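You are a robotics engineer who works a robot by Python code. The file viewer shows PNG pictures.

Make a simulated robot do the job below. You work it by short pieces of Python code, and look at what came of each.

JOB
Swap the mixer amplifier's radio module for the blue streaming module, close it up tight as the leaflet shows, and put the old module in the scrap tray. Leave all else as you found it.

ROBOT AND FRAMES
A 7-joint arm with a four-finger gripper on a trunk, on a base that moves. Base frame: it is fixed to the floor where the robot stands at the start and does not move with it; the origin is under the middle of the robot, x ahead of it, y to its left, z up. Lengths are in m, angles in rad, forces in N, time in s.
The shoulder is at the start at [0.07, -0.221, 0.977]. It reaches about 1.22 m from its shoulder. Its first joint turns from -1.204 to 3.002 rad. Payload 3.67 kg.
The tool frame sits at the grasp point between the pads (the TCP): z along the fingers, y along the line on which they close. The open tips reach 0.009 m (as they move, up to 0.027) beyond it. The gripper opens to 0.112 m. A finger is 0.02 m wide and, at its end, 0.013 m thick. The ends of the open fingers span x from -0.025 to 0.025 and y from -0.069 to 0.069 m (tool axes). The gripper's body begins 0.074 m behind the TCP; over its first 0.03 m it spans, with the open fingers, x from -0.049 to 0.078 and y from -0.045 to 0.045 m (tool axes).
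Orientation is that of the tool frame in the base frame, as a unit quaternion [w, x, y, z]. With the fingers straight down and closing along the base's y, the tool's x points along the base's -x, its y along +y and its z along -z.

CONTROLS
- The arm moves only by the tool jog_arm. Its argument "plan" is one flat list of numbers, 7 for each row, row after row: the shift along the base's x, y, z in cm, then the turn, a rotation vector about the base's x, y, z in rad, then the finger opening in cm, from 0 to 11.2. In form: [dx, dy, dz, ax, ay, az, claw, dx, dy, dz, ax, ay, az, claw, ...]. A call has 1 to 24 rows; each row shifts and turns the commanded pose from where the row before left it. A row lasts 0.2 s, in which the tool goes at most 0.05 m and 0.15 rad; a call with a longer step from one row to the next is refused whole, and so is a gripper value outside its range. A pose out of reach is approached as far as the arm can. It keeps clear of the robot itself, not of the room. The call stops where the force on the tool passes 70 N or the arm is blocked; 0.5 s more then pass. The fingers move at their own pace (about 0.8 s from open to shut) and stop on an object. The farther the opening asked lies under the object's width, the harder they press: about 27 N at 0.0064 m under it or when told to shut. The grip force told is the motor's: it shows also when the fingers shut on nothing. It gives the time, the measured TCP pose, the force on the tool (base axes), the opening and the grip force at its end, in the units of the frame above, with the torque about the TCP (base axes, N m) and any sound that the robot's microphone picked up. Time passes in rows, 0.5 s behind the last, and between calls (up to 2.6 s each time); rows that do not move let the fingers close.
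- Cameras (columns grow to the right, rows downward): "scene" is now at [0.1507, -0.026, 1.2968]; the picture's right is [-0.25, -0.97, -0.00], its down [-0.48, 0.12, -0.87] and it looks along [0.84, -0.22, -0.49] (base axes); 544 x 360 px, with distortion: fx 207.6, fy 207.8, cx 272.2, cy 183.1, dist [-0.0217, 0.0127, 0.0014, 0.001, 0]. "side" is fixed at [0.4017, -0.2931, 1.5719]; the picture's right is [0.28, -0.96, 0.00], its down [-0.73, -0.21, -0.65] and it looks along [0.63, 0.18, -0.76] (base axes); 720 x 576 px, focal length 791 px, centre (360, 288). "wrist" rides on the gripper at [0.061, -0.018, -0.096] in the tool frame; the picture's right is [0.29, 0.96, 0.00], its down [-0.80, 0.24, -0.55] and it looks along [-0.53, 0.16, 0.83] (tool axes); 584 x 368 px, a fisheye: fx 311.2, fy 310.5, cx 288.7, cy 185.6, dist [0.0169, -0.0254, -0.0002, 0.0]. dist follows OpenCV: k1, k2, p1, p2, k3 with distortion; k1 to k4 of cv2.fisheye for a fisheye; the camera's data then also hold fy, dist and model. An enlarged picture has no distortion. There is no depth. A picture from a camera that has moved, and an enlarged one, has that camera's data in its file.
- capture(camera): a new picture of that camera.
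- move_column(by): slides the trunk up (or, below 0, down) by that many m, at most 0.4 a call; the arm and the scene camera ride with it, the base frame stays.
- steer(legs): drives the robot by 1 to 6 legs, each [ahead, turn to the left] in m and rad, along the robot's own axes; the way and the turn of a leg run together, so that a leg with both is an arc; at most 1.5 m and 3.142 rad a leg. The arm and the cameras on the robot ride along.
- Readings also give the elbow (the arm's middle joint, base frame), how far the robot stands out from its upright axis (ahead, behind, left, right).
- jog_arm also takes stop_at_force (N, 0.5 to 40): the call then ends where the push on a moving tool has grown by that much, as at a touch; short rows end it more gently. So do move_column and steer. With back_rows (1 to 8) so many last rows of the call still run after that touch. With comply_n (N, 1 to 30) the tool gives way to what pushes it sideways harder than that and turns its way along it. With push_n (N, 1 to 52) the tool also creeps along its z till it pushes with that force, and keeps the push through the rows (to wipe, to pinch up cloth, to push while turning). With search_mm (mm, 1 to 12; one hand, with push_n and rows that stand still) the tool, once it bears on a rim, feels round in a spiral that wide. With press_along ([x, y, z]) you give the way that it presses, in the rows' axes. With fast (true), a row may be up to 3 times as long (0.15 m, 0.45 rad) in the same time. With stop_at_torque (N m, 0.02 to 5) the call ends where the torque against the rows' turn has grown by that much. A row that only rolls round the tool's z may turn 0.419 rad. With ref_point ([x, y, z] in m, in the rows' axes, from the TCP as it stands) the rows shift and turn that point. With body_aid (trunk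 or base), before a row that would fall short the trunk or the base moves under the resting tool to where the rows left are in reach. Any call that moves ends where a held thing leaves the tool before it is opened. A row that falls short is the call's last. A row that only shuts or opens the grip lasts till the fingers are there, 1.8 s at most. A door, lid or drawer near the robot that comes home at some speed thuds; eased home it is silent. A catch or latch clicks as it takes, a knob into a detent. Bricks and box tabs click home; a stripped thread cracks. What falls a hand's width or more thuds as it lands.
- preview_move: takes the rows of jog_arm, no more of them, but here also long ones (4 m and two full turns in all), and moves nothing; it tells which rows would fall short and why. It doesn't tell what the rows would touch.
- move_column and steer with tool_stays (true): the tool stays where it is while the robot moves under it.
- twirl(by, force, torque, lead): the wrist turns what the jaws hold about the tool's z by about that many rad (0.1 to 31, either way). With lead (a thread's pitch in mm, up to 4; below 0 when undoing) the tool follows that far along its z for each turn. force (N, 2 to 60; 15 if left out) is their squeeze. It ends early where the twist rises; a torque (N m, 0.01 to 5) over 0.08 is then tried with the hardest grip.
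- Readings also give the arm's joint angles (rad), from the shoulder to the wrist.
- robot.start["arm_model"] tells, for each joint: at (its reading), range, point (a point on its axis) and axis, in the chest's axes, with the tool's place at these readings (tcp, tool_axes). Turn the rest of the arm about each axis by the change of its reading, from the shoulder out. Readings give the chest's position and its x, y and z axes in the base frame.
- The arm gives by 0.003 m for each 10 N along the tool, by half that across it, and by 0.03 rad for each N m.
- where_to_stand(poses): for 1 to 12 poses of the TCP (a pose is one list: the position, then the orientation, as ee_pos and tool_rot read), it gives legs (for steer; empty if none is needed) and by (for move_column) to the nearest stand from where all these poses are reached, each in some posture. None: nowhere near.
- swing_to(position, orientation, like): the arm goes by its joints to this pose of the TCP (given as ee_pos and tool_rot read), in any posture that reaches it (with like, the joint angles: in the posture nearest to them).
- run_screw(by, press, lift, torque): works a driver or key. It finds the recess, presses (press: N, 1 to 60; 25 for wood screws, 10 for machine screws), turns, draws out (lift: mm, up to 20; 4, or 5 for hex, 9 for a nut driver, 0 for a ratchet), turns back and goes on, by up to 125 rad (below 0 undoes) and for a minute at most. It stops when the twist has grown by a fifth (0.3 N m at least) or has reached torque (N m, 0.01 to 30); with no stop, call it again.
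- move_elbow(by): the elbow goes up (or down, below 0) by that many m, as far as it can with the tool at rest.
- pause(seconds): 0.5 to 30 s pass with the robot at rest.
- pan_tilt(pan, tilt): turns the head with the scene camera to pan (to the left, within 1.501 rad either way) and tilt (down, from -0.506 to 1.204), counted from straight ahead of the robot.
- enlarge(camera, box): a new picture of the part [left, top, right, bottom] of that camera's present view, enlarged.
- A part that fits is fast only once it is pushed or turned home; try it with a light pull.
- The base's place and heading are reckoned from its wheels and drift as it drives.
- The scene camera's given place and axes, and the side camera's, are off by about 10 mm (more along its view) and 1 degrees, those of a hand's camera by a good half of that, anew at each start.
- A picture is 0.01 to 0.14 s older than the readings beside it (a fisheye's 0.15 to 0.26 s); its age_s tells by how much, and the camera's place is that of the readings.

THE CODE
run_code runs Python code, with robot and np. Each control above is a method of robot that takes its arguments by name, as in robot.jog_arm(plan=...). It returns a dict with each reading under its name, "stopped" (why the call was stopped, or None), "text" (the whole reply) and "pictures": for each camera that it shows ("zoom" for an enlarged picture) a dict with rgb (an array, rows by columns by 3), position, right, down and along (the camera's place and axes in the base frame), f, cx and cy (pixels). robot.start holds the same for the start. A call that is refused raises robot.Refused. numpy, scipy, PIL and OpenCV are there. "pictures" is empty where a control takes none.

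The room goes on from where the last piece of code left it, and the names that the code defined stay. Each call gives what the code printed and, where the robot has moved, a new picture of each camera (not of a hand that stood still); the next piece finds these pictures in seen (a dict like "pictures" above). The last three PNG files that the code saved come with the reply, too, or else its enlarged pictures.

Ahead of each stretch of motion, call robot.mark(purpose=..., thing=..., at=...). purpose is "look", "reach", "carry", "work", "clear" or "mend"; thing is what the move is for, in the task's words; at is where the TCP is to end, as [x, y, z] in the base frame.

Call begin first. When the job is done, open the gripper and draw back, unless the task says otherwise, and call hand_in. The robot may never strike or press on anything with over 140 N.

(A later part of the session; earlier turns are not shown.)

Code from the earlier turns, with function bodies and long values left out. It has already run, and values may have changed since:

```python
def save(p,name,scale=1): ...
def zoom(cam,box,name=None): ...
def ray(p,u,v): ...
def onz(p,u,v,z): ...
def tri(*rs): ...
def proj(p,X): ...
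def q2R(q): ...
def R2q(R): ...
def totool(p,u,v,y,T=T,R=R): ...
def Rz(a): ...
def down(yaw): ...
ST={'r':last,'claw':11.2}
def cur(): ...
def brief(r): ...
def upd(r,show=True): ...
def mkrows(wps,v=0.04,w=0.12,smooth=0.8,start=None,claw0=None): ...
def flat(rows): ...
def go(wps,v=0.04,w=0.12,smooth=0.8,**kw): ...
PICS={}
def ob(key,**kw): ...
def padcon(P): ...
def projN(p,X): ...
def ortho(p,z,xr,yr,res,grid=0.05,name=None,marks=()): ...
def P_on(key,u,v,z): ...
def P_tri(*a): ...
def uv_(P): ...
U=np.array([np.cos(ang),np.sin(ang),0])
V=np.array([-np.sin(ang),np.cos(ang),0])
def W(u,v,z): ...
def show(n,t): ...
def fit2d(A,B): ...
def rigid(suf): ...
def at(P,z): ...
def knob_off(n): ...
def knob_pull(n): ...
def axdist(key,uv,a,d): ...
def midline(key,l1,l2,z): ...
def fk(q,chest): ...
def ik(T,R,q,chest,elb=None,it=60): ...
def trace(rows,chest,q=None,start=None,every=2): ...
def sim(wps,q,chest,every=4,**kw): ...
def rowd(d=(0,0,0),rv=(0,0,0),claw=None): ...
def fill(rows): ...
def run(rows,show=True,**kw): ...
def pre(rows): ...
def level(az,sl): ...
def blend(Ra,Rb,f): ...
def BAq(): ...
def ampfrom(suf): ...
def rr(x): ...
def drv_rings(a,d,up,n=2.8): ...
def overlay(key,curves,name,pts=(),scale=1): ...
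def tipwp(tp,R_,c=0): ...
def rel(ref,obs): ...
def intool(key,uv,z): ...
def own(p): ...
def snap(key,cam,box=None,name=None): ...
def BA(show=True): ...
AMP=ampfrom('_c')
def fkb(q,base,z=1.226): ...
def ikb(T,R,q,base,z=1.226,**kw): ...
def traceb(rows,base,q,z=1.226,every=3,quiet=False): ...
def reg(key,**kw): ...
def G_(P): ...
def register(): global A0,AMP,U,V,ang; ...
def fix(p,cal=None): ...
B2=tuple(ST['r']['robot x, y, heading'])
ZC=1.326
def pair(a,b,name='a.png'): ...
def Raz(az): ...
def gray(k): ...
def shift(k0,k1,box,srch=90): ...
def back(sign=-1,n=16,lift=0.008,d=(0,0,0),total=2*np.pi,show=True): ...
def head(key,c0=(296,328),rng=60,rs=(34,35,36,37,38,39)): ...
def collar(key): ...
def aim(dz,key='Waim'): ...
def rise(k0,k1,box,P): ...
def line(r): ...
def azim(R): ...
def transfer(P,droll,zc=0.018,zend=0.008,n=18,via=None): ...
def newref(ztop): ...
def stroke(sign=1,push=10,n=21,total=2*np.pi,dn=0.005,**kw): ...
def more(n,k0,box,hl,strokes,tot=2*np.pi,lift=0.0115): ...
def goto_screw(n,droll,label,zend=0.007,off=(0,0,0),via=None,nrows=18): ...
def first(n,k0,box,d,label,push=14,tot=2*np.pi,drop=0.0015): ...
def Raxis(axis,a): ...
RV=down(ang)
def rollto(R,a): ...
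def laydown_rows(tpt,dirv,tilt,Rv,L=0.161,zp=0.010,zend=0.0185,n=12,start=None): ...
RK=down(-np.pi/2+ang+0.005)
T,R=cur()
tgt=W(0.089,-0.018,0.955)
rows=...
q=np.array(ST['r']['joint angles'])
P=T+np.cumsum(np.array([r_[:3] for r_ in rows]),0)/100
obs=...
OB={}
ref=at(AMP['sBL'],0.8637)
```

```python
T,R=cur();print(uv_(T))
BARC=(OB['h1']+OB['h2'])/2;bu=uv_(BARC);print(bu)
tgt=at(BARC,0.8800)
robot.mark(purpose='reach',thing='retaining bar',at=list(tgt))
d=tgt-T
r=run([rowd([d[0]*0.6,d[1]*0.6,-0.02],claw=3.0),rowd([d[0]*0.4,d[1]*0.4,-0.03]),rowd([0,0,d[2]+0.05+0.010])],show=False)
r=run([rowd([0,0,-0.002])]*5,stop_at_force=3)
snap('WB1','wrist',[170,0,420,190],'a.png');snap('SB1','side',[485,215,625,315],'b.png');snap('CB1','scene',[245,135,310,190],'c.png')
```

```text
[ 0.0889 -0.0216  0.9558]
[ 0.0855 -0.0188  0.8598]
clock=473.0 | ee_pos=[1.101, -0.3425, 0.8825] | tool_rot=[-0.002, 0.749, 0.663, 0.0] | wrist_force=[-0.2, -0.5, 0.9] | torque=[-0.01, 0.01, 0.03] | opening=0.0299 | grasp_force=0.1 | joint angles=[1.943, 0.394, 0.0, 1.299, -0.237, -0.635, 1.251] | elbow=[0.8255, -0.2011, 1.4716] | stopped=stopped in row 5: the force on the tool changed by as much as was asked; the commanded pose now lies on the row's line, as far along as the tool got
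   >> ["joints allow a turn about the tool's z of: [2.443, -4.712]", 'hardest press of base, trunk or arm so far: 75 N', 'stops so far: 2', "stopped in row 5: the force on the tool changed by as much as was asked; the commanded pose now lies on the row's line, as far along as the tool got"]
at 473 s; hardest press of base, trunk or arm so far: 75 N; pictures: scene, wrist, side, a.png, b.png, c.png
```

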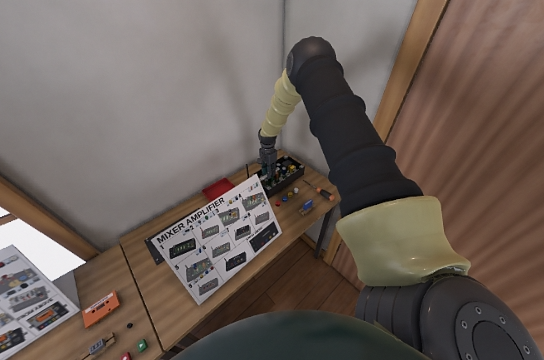

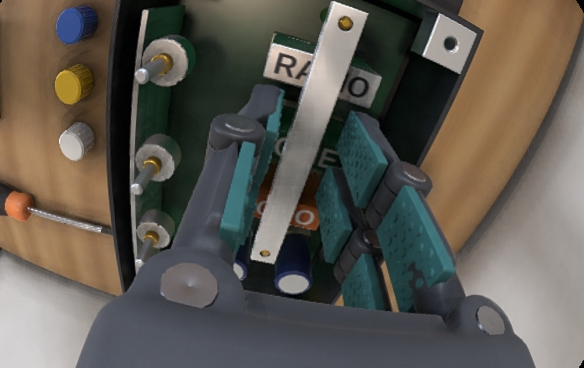

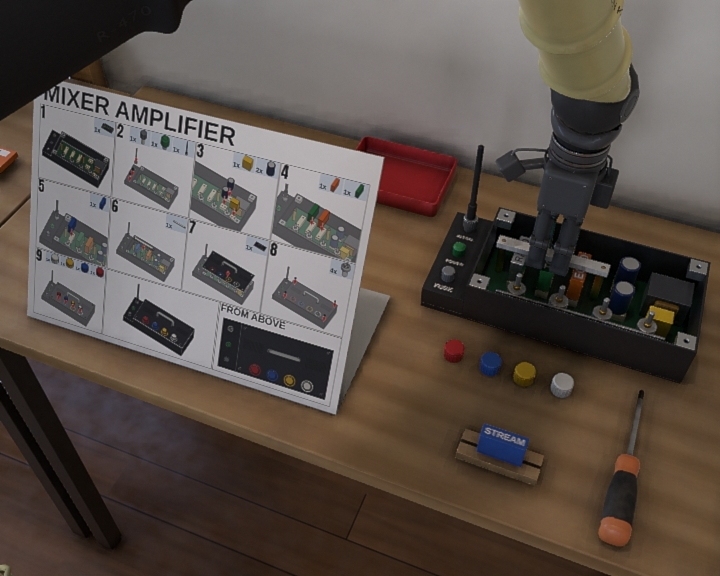

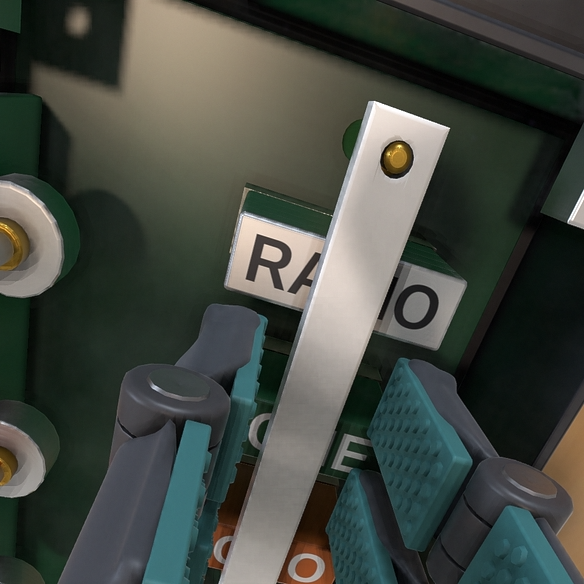

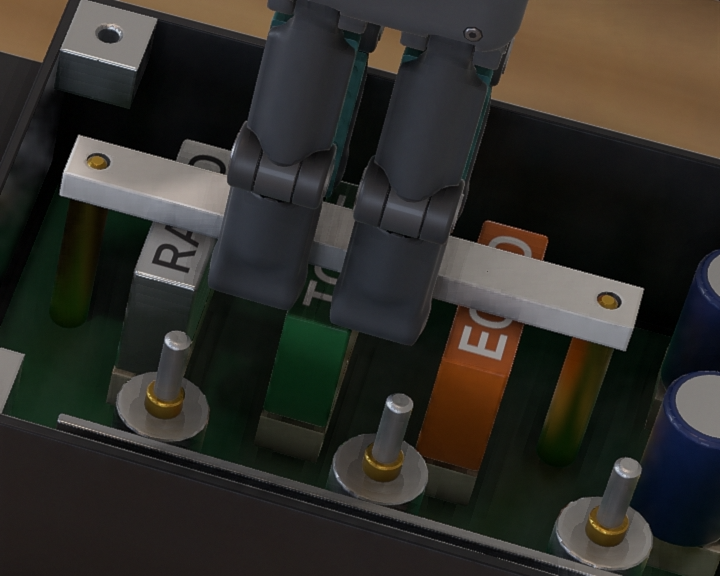

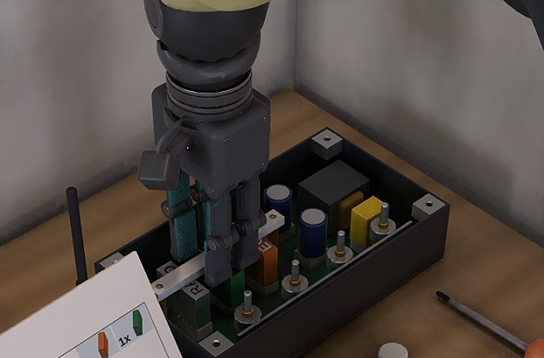

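```python
for zt in (0.0195,0.021,0.0225):
    print(zt,[np.round(intool('WB1',uv,zt)*1000,1) for uv in [(372,101),(449,128),(397,158),(262,480),(299,480)]])
t=P_tri(('WB1',372,101),('WB0a',336,76));show('c2',t)
t=P_tri(('WB1',449,128),('WB0a',386,94));show('c1',t)
t=P_tri(('WB1',224,287),('WB0a',239,206));show('radFR',t)
t=P_tri(('WB1',440,349),('WB0a',391,255));show('radBR',t)
t=P_tri(('WB1',397,158),('SB1',97,161));show('h1',t)
t=P_tri(('WB1',224,287),('SB1',197,287));show('radFR',t)
print(uv_(cur()[0]))
```

```text
0.0195 [array([66.7, -8.9, 19.5]), array([66.9,  5.4, 19.5]), array([60.1, -1.5, 19.5]), array([-11.2,  -6.2,  19.5]), array([-8.7,  2.4, 19.5])]
0.021 [array([66.7, -8.7, 21. ]), array([66.9,  5.8, 21. ]), array([60.1, -1.2, 21. ]), array([-12.1,  -5.9,  21. ]), array([-9.5,  2.7, 21. ])]
0.0225 [array([66.8, -8.5, 22.5]), array([67. ,  6.1, 22.5]), array([60.1, -0.9, 22.5]), array([-13. ,  -5.7,  22.5]), array([-10.4,   3. ,  22.5])]
c2 [ 1.1042 -0.2742  0.8358] [0.0799 0.0521 0.8358] [0.0001 0.0001]
c1 [ 1.1185 -0.2763  0.8477] [0.0944 0.0516 0.8477] [0. 0.]
radFR [ 1.08   -0.311   0.8575] [0.0604 0.0126 0.8575] [0.0007 0.0007]
radBR [ 1.1319 -0.3193  0.8454] [0.1129 0.0106 0.8454] [0.0005 0.0005]
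h1 [ 1.1077 -0.2821  0.8602] [0.0844 0.0446 0.8602] [0.0004 0.0004]
radFR [ 1.079  -0.312   0.8525] [0.0595 0.0115 0.8525] [0.0002 0.0002]
[ 0.085  -0.0162  0.8825]
at 473 s; hardest press of base, trunk or arm so far: 75 N; pictures: none, as the robot has not moved
```

```python
robot.mark(purpose='work',thing='retaining bar',at=list(cur()[0]+[0,0,0.02]))
r=run([rowd(-0.0012*U-0.002*V+[0,0,0.0003],claw=2.0),rowd(claw=0),rowd()])
BAR0=cur();snap('WB2','wrist',[170,0,420,190],'a.png');snap('SB2','side',[485,215,625,315])
if 0.010<r['opening']<0.016:
    r=run([rowd([0,0,0.002])]*5+[rowd([0,0,0.004])]*2,stop_at_force=28)
    snap('WB3','wrist',[170,0,420,190]);pair('WB2','WB3');snap('SB3','side',[485,215,625,315],'b.png')
```

```text
clock=473.9 | ee_pos=[1.1001, -0.3425, 0.8819] | tool_rot=[0.002, 0.749, 0.662, 0.0] | wrist_force=[-0.5, 1.4, -0.1] | torque=[0.0, 0.03, 0.0] | opening=0.0144 | grasp_force=27.0 | joint angles=[1.944, 0.396, -0.003, 1.304, -0.241, -0.625, 1.25] | elbow=[0.8239, -0.2008, 1.4709] | stopped=None
   >> ['mean force: [-0.3, 0.35, 0.0]', "joints allow a turn about the tool's z of: [2.443, -4.712]", 'hardest press of base, trunk or arm so far: 75 N', 'stops so far: 2']
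clock=475.7 | ee_pos=[1.099, -0.3435, 0.8995] | tool_rot=[0.002, 0.749, 0.663, 0.0] | wrist_force=[1.0, 0.1, -0.9] | torque=[-0.02, 0.03, 0.03] | opening=0.0142 | grasp_force=26.6 | joint angles=[1.976, 0.394, -0.012, 1.321, -0.239, -0.637, 1.248] | elbow=[0.8195, -0.201, 1.4841] | stopped=None
   >> ["joints allow a turn about the tool's z of: [2.443, -4.712]", 'hardest press of base, trunk or arm so far: 75 N', 'stops so far: 2']
at 476 s; hardest press of base, trunk or arm so far: 75 N; pictures: scene, wrist, side, a.png, b.png
```

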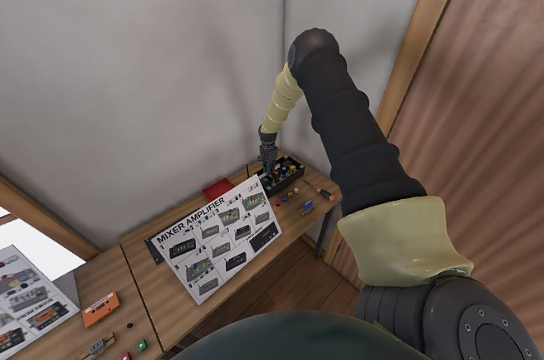

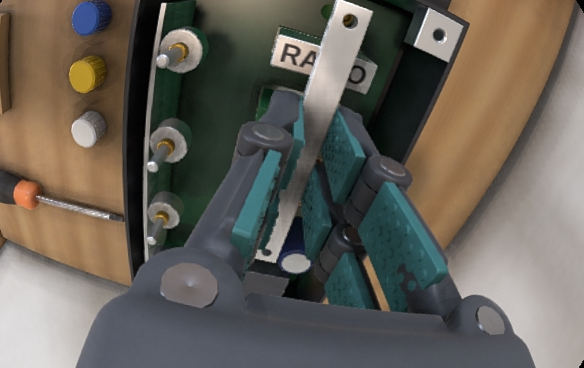

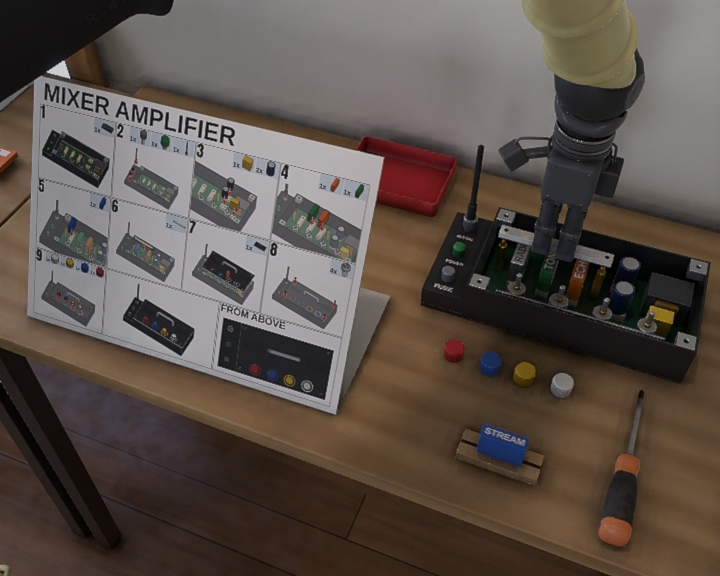

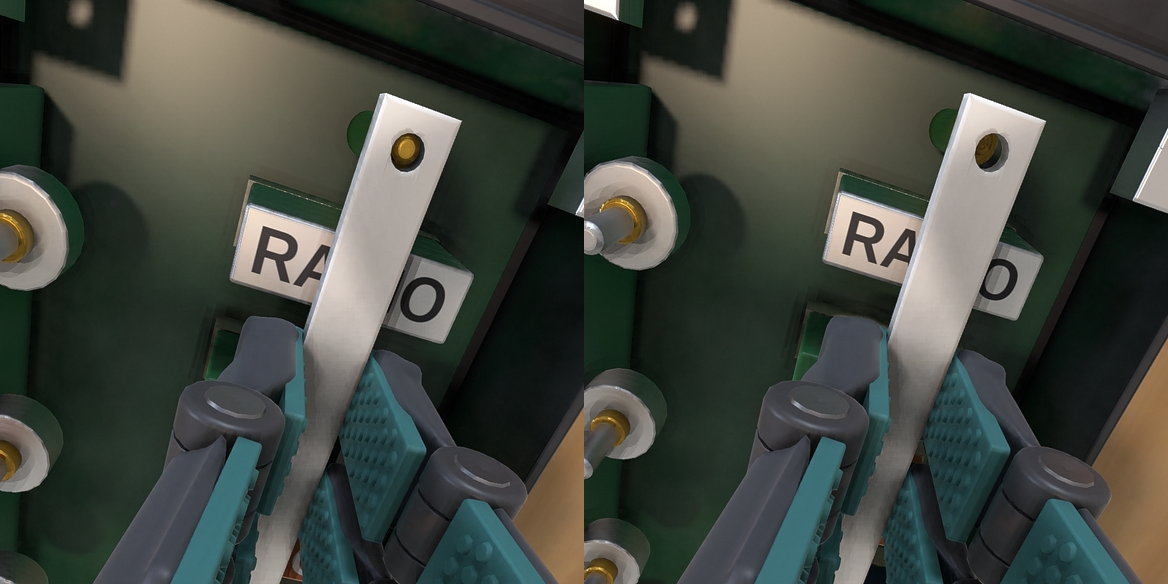

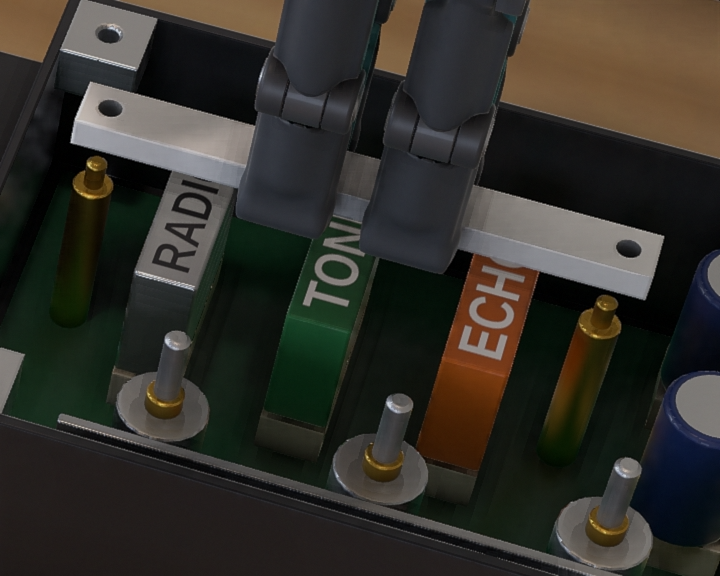

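```python
T,R=cur();v0=uv_(T)[1]
tgt=W(-0.125,v0,0.8275)
rows=mkrows([(W(0.08,v0,0.94),RK,0),(W(-0.11,v0,0.94),RK,0),(W(-0.125,v0,0.90),RK,0),(at(tgt,0.836),RK,0)],v=0.04)
q=np.array(ST['r']['joint angles']);print(traceb(fill(rows),B2,q,ZC,quiet=True))
robot.mark(purpose='carry',thing='retaining bar',at=list(tgt))
r=run(rows,show=False)
r=run([rowd([0,0,-0.002])]*6,stop_at_force=3)
BARP=cur()
snap('WB4','wrist',[170,0,420,190],'a.png');snap('SB4','side',[440,340,600,490],'b.png')
```

```text
(array([ 2.0712,  0.4999, -0.1688,  1.7772, -0.3342, -0.2437,  1.2236]), np.float64(0.043995506884211374))
clock=480.1 | ee_pos=[0.8934, -0.3184, 0.8269] | tool_rot=[-0.002, 0.745, 0.667, -0.002] | wrist_force=[-0.3, -0.9, 0.3] | torque=[0.01, 0.0, -0.04] | opening=0.0142 | grasp_force=26.5 | joint angles=[2.054, 0.497, -0.166, 1.768, -0.325, -0.239, 1.216] | elbow=[0.7693, -0.2396, 1.5083] | stopped=stopped in row 6: the force on the tool changed by as much as was asked; the commanded pose now lies on the row's line, as far along as the tool got
   >> ["joints allow a turn about the tool's z of: [2.967, -4.887]", 'hardest press of base, trunk or arm so far: 75 N', 'stops so far: 2', "stopped in row 6: the force on the tool changed by as much as was asked; the commanded pose now lies on the row's line, as far along as the tool got"]
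at 480 s; hardest press of base, trunk or arm so far: 75 N; pictures: scene, wrist, side, a.png, b.png
```

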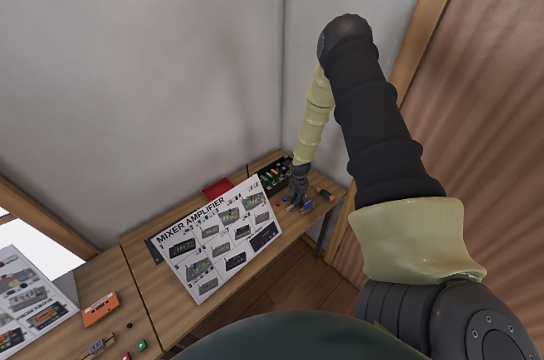

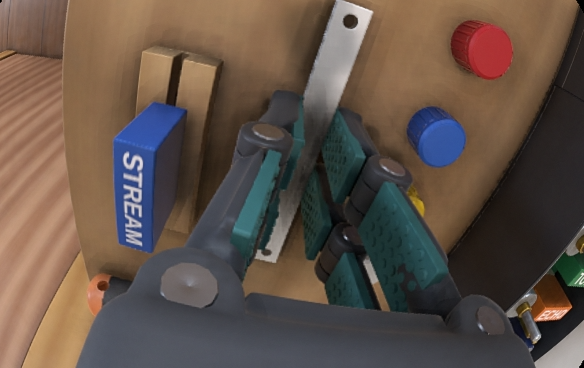

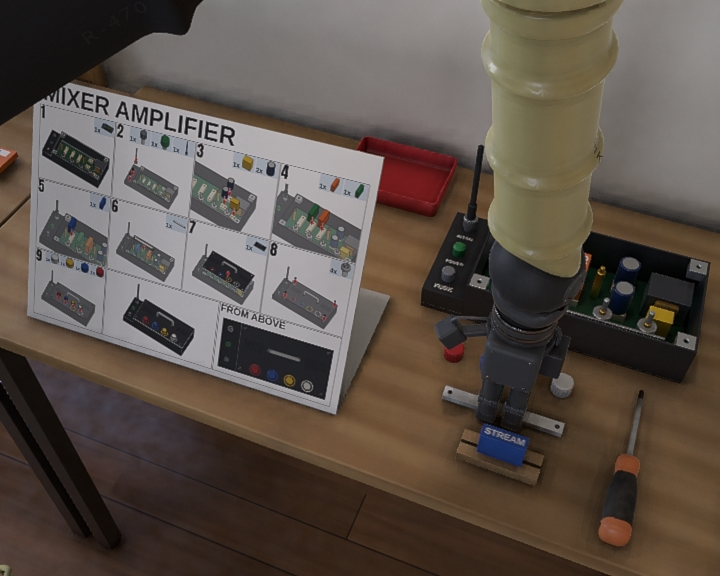

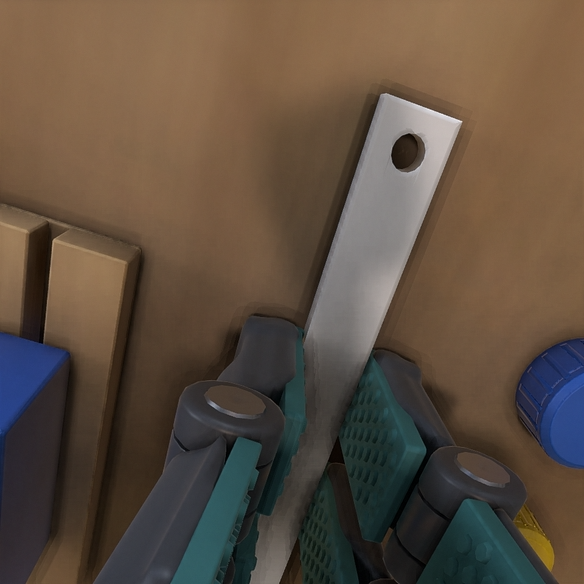

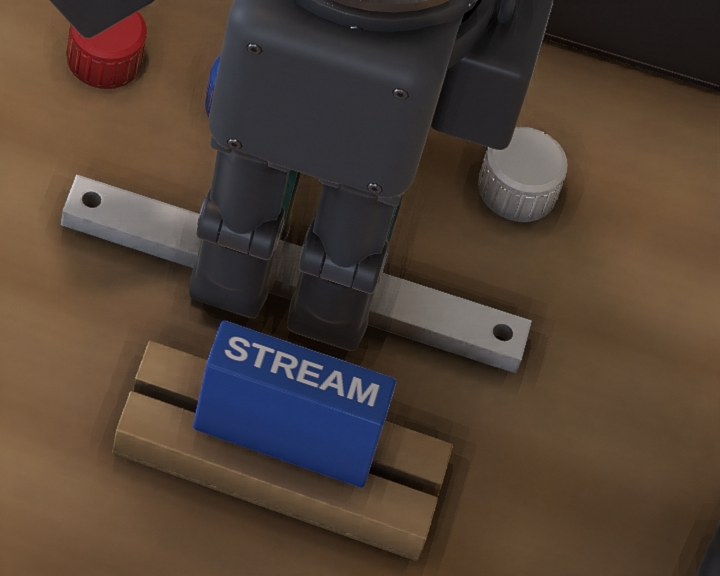

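```python
snap('WS0','wrist',[85,80,225,270]);snap('SS0','side',[445,405,555,495])
T,R=cur();v0=uv_(T)[1]
tgt=W(0.085,0.0196,0.900)
rows=[rowd(claw=2.1)]+mkrows([(T+[0,0,0.055],RK,2.1),(W(-0.10,v0+0.005,0.945),blend(RK,RV,0.25),2.1),(W(0.07,0.018,0.955),blend(RK,RV,0.95),2.1),(W(0.085,0.0196,0.93),RV,2.1),(tgt,RV,2.1)],v=0.04,w=0.135,claw0=2.1)
q=np.array(ST['r']['joint angles']);print(len(rows),traceb(fill(rows),B2,q,ZC,quiet=True))
robot.mark(purpose='reach',thing='radio module',at=list(at(tgt,0.868)))
r=run(rows)
snap('WR0','wrist',[170,60,420,260],'a.png');snap('SR0','side',[485,215,625,315],'b.png');save(PICS['WS0'],'c.png')
```

```text
16 (array([ 1.9583,  0.5727,  0.2974,  1.3741, -0.7764, -0.7257,  0.0595]), np.float64(0.021021315047767913))
clock=484.1 | ee_pos=[1.105, -0.3091, 0.8994] | tool_rot=[0.0, 0.06, 0.998, 0.0] | wrist_force=[-0.7, 0.1, -0.4] | torque=[0.02, -0.02, -0.02] | opening=0.0216 | grasp_force=0.2 | joint angles=[1.955, 0.567, 0.291, 1.368, -0.768, -0.723, 0.052] | elbow=[0.7692, -0.2611, 1.462] | stopped=None
   >> ["joints allow a turn about the tool's z of: [4.014, -3.142]", 'hardest press of base, trunk or arm so far: 75 N', 'stops so far: 2']
at 484 s; hardest press of base, trunk or arm so far: 75 N; pictures: scene, wrist, side, a.png, b.png, c.png
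```

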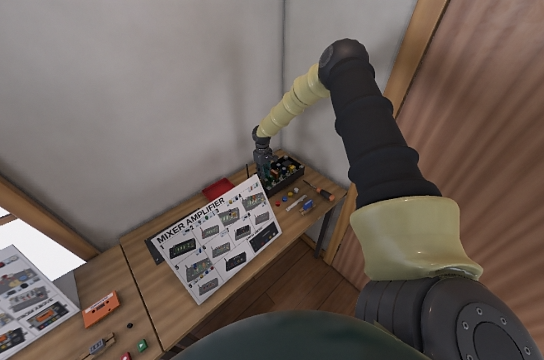

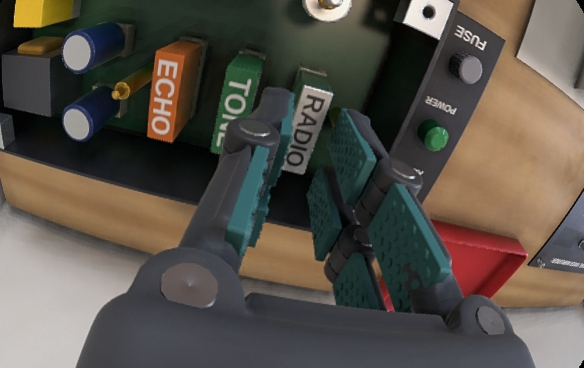

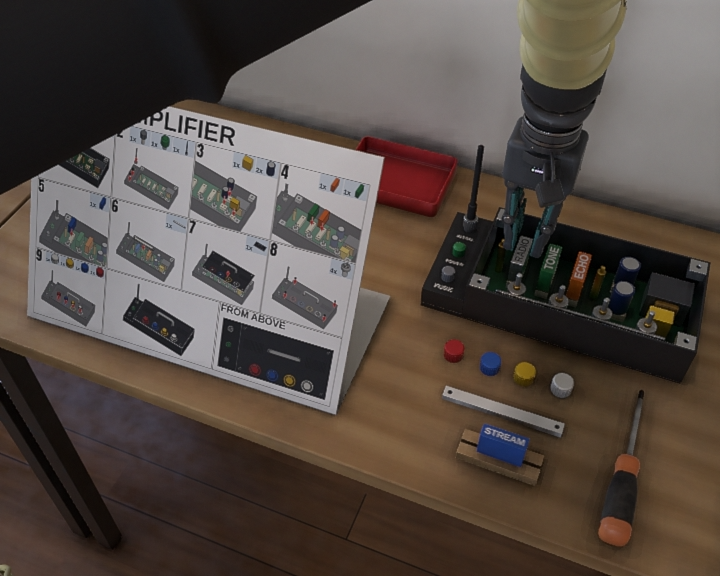

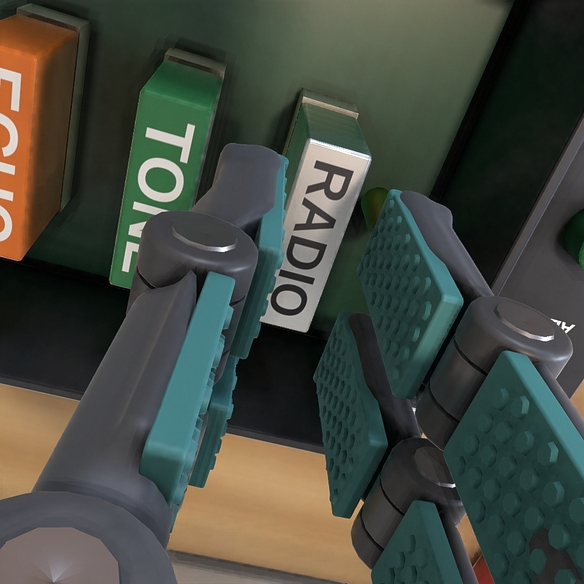

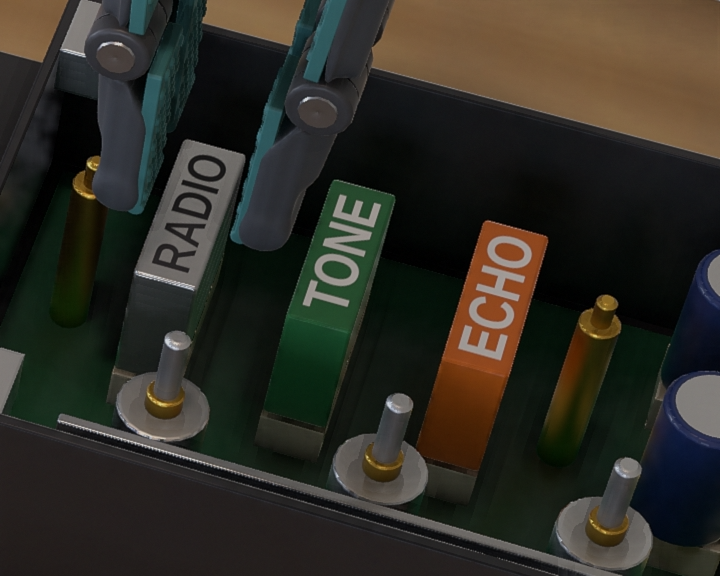

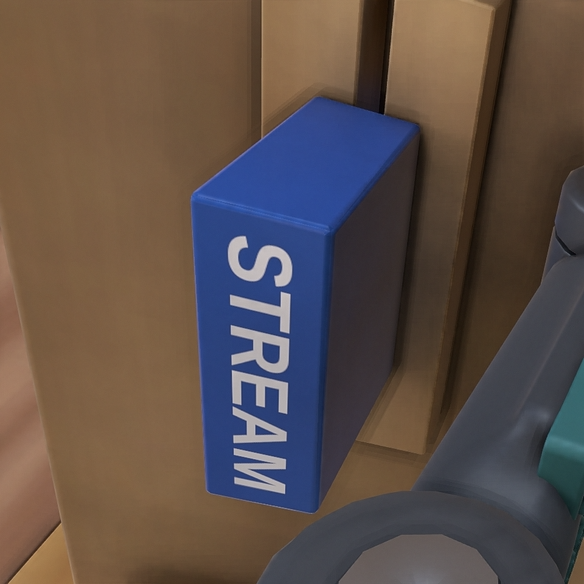

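```python
T,R=cur();print(uv_(T))
for zt in (0.0455,0.047):
    print(zt,[np.round(intool('WR0',uv,zt)*1000,1) for uv in [(309,137),(371,156),(307,332),(262,322)]])
show('FR',P_tri(('WR0',309,137),('SR0',197,287)));show('FL',P_tri(('WR0',371,156),('SR0',136,272)));show('BL',P_tri(('WR0',307,332),('SR0',185,139)))
BLU={}
for n,(a,b) in dict(FL=((191,194),(233,183)),BL=((332,229),(259,119)),FR=((207,492),(530,286)),BR=((317,514),(549,214)),bFL=((317,96),(210,300))).items():
    t=P_tri(('WS0',*a),('SS0',*b));show(n,t);BLU[n]=t[0]
```

```text
[0.085  0.0175 0.8994]
0.0455 [array([24.8, -5.7, 45.5]), array([24.8,  9.2, 45.5]), array([-24.5,   9.9,  45.5]), array([-24.9,  -2.6,  45.5])]
0.047 [array([24.4, -5.5, 47. ]), array([24.4,  9.6, 47. ]), array([-25.4,  10.3,  47. ]), array([-25.8,  -2.3,  47. ])]
FR [ 1.0798 -0.3112  0.8518] [0.0602 0.0123 0.8518] [0.0007 0.0007]
FL [ 1.0818 -0.2961  0.851 ] [0.0604 0.0276 0.851 ] [0.0007 0.0007]
BL [ 1.132  -0.3013  0.8503] [0.1108 0.0285 0.8503] [0.0007 0.0007]
FL [ 0.826  -0.301   0.8478] [-0.193  -0.008   0.8478] [0.0004 0.0004]
BL [ 0.8408 -0.3034  0.8459] [-0.178  -0.0087  0.8459] [0.0001 0.0001]
FR [ 0.8199 -0.3512  0.8476] [-0.193  -0.0587  0.8476] [0.0005 0.0005]
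BR [ 0.8352 -0.353   0.847 ] [-0.1776 -0.0586  0.847 ] [0.0002 0.0002]
bFL [ 0.8255 -0.3015  0.8104] [-0.1935 -0.0086  0.8104] [0.0004 0.0004]
at 484 s; hardest press of base, trunk or arm so far: 75 N; pictures: none, as the robot has not moved
```

```python
T,R=cur()
r=run([rowd(0.0013*V+[0,0,-0.008],(0,0,0.008))]+[rowd([0,0,-0.0045])]*5,stop_at_force=4)
if not r['stopped']:
    r=run([rowd(0.0007*V,claw=0),rowd(),rowd()])
    RAD0=cur()
snap('WR1','wrist',[170,60,420,260],'a.png');snap('SR1','side',[485,215,625,315],'b.png')
```

```text
clock=485.8 | ee_pos=[1.1052, -0.3067, 0.8804] | tool_rot=[0.0, 0.055, 0.998, 0.001] | wrist_force=[0.4, -0.4, 0.1] | torque=[-0.02, 0.01, 0.02] | opening=0.0216 | grasp_force=0.1 | joint angles=[1.922, 0.562, 0.295, 1.354, -0.763, -0.703, 0.04] | elbow=[0.7765, -0.2552, 1.4504] | stopped=stopped in row 6: the force on the tool changed by as much as was asked; the commanded pose now lies on the row's line, as far along as the tool got
   >> ["joints allow a turn about the tool's z of: [4.014, -3.142]", 'hardest press of base, trunk or arm so far: 75 N', 'stops so far: 2', "stopped in row 6: the force on the tool changed by as much as was asked; the commanded pose now lies on the row's line, as far along as the tool got"]
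at 486 s; hardest press of base, trunk or arm so far: 75 N; pictures: scene, wrist, side, a.png, b.png
```

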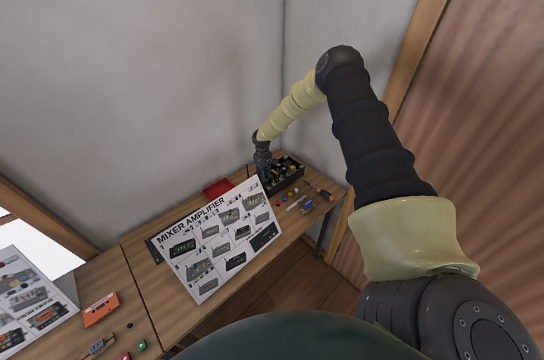

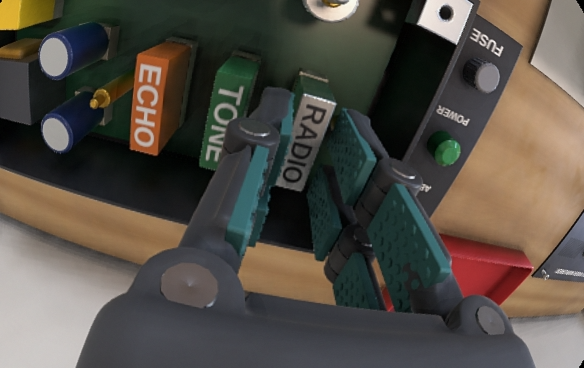

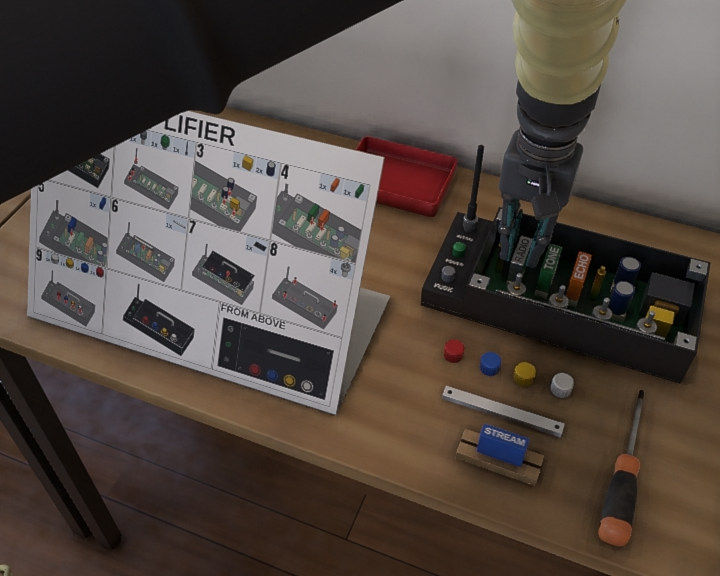

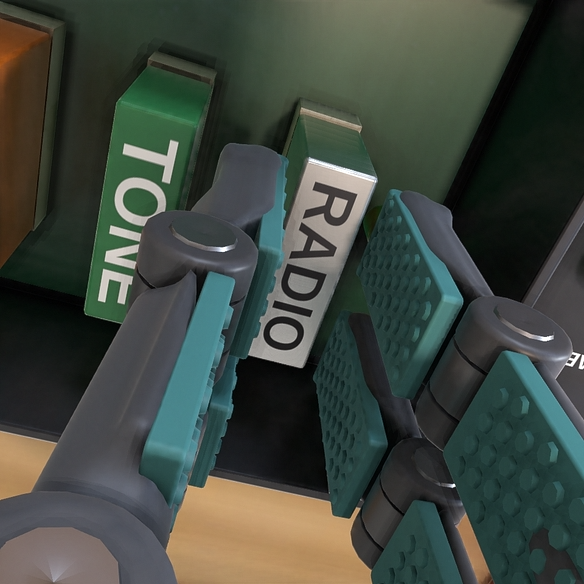

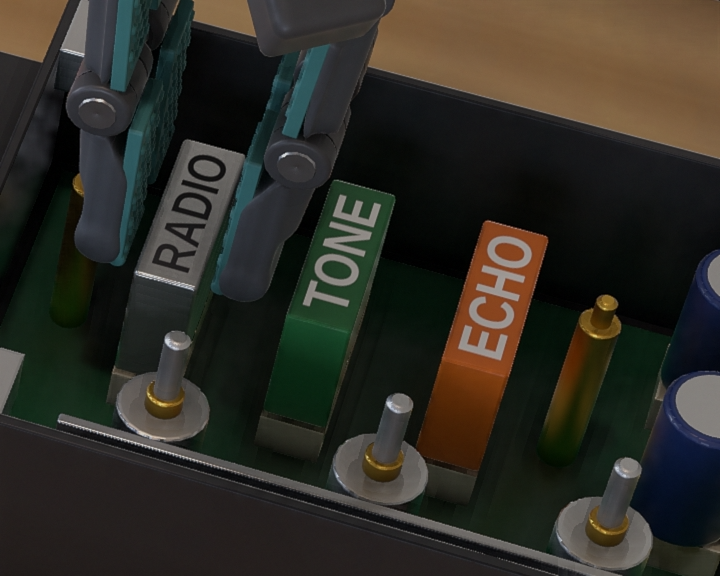

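```python
T,R=cur();print(uv_(T))
for zt in (0.0265,0.028,0.0295):
    print(zt,[np.round(intool('WR1',uv,zt)*1000,1) for uv in [(304,157),(377,178),(303,367),(255,355)]])
for zt in (0.024,0.026):
    print('pads',zt,[np.round(intool('WR1',uv,zt)*1000,1) for uv in [(288,160),(390,190),(357,261),(340,314),(314,375)]])
snap('SR1a','side',[490,228,550,276],'a.png');snap('WR1a','wrist',[300,85,385,200],'b.png');snap('CR1','scene',[250,155,280,185],'c.png')
```

```text
[0.0849 0.0199 0.8804]
0.0265 [array([25.5, -7.8, 26.5]), array([25.7,  7.7, 26.5]), array([-23.3,   7.7,  26.5]), array([-23.3,  -4.4,  26.5])]
0.028 [array([25.1, -7.6, 28. ]), array([25.2,  8.1, 28. ]), array([-24.3,   8.1,  28. ]), array([-24.2,  -4.2,  28. ])]
0.0295 [array([24.6, -7.4, 29.5]), array([24.8,  8.5, 29.5]), array([-25.3,   8.5,  29.5]), array([-25.2,  -4. ,  29.5])]
pads 0.024 [array([ 24.7, -11. ,  24. ]), array([24.8, 10.5, 24. ]), array([ 8.1,  9.7, 24. ]), array([-5.3, 10.6, 24. ]), array([-23.2,  10.4,  24. ])]
pads 0.026 [array([ 24.1, -10.8,  26. ]), array([24.2, 11.1, 26. ]), array([ 7.3, 10.2, 26. ]), array([-6.4, 11.2, 26. ]), array([-24.5,  10.9,  26. ])]
at 486 s; hardest press of base, trunk or arm so far: 75 N; pictures: a.png, b.png, c.png
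```

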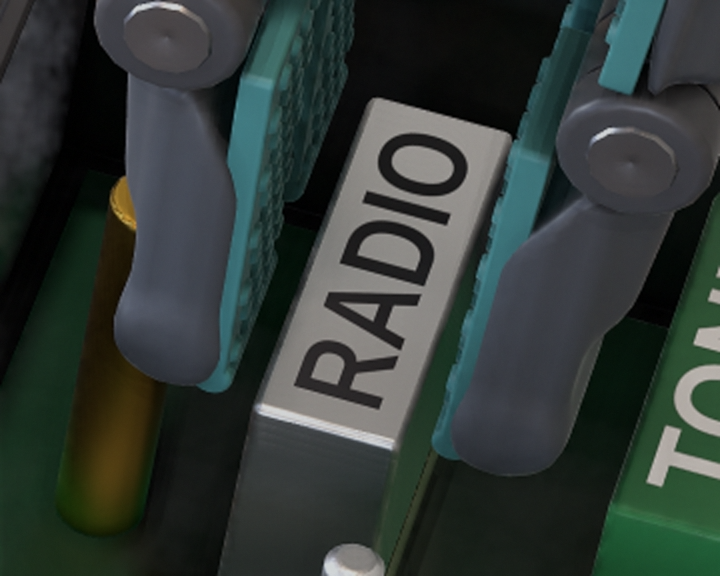

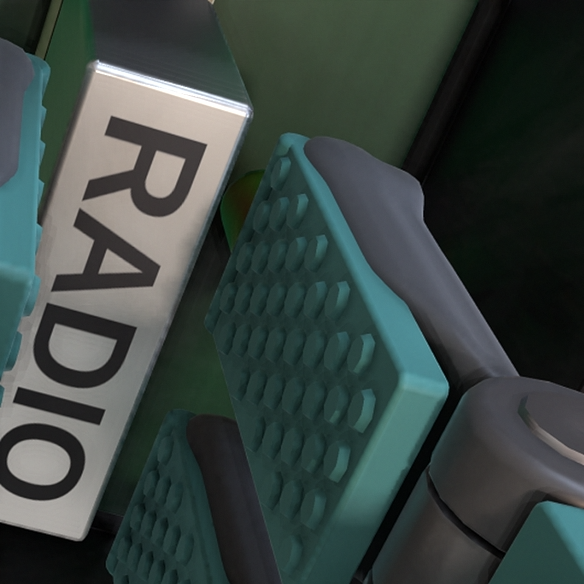

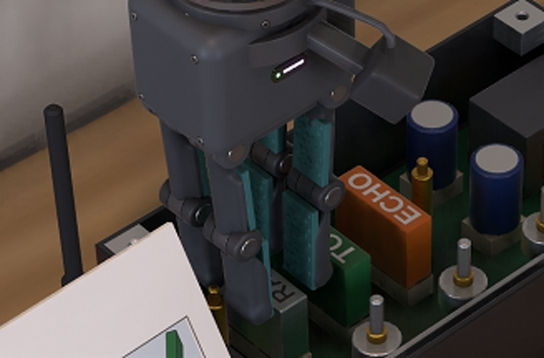

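```python
r=run([rowd(-0.0006*V-0.0003*U+[0,0,0.0005],claw=1.8),rowd()]+[rowd([0,0,-0.003])]*4,stop_at_force=5)
if not r['stopped']:
    r=run([rowd(0.0006*V,claw=0),rowd(),rowd()])
    RAD0=cur()
snap('WR1','wrist',[170,60,420,260],'a.png');snap('SR1','side',[485,215,625,315],'b.png')
```

```text
clock=487.5 | ee_pos=[1.1045, -0.3059, 0.8676] | tool_rot=[0.0, 0.055, 0.998, 0.002] | wrist_force=[-1.2, -0.6, 0.0] | torque=[0.0, 0.01, -0.02] | opening=0.0183 | grasp_force=0.1 | joint angles=[1.901, 0.559, 0.297, 1.342, -0.759, -0.693, 0.035] | elbow=[0.7778, -0.2567, 1.4397] | stopped=None
   >> ["joints allow a turn about the tool's z of: [4.014, -3.142]", 'hardest press of base, trunk or arm so far: 75 N', 'stops so far: 2']
clock=488.9 | ee_pos=[1.1048, -0.3057, 0.8679] | tool_rot=[0.0, 0.056, 0.998, 0.002] | wrist_force=[1.6, -0.5, 0.0] | torque=[-0.01, 0.06, -0.02] | opening=0.016 | grasp_force=26.0 | joint angles=[1.902, 0.557, 0.297, 1.342, -0.759, -0.693, 0.037] | elbow=[0.7808, -0.2565, 1.4434] | stopped=None
   >> ['mean force: [1.33, -0.35, 0.05]', "joints allow a turn about the tool's z of: [4.014, -3.142]", 'hardest press of base, trunk or arm so far: 75 N', 'stops so far: 2']
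at 489 s; hardest press of base, trunk or arm so far: 75 N; pictures: scene, wrist, side, a.png, b.png
```

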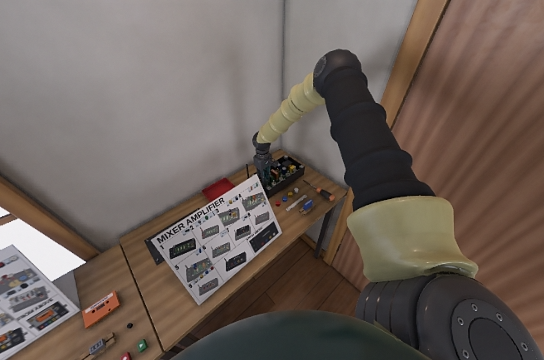

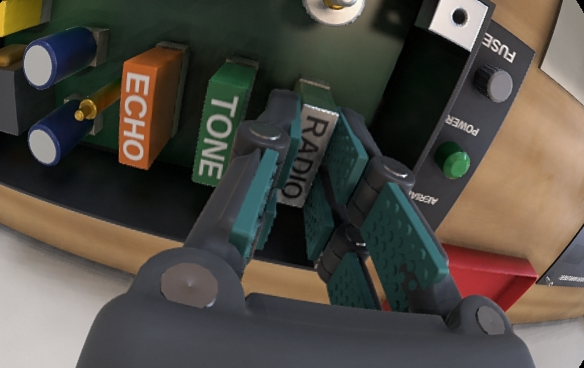

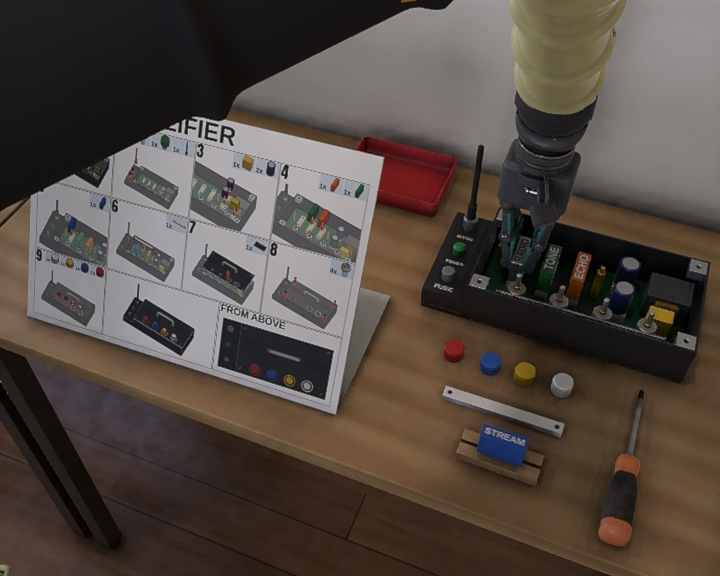

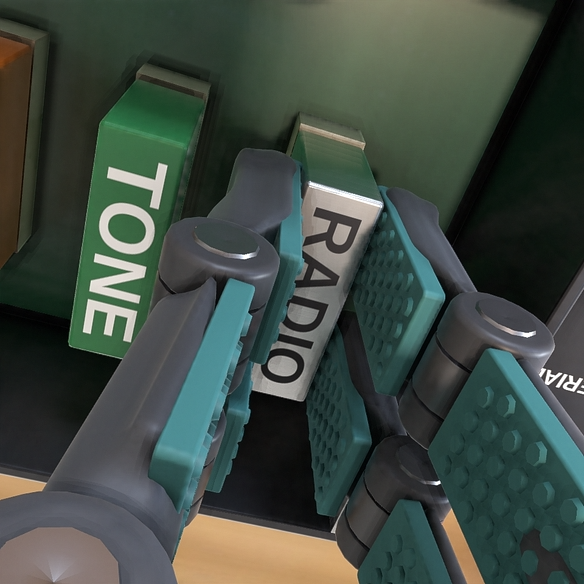

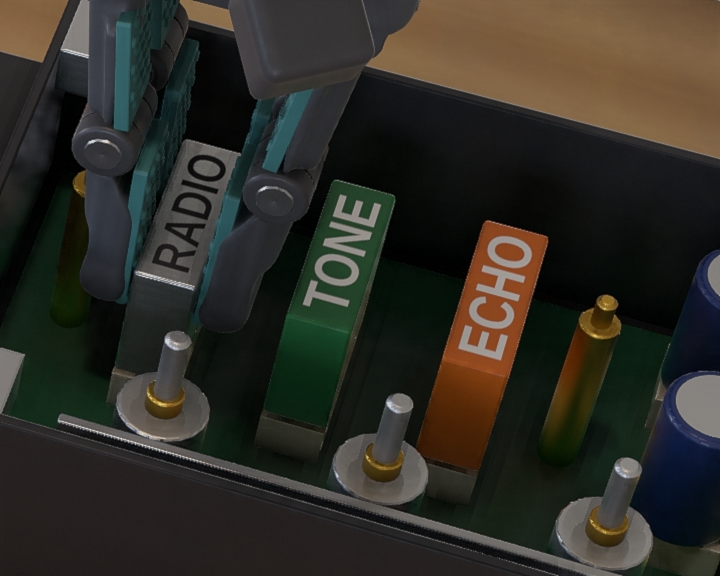

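```python
snap('WR1z','wrist',[280,70,360,210]);snap('SR1z','side',[490,240,550,300])
robot.mark(purpose='work',thing='radio module',at=list(cur()[0]+[0,0,0.025]))
r=run([rowd([0,0,0.002])]*6+[rowd([0,0,0.004])]*3,stop_at_force=38)
snap('WR2','wrist',[170,60,420,260]);pair('WR1','WR2');snap('SR2','side',[485,215,625,315],'b.png')
```

```text
clock=491.3 | ee_pos=[1.1041, -0.3069, 0.893] | tool_rot=[0.0, 0.055, 0.998, 0.002] | wrist_force=[-0.6, 1.1, -0.8] | torque=[-0.01, 0.01, 0.0] | opening=0.016 | grasp_force=26.6 | joint angles=[1.948, 0.56, 0.284, 1.368, -0.754, -0.71, 0.037] | elbow=[0.7735, -0.2573, 1.4616] | stopped=None
   >> ["joints allow a turn about the tool's z of: [4.014, -3.142]", 'heard: pop', 'hardest press of base, trunk or arm so far: 75 N', 'stops so far: 2']
at 491 s; hardest press of base, trunk or arm so far: 75 N; pictures: scene, wrist, side, a.png, b.png
```

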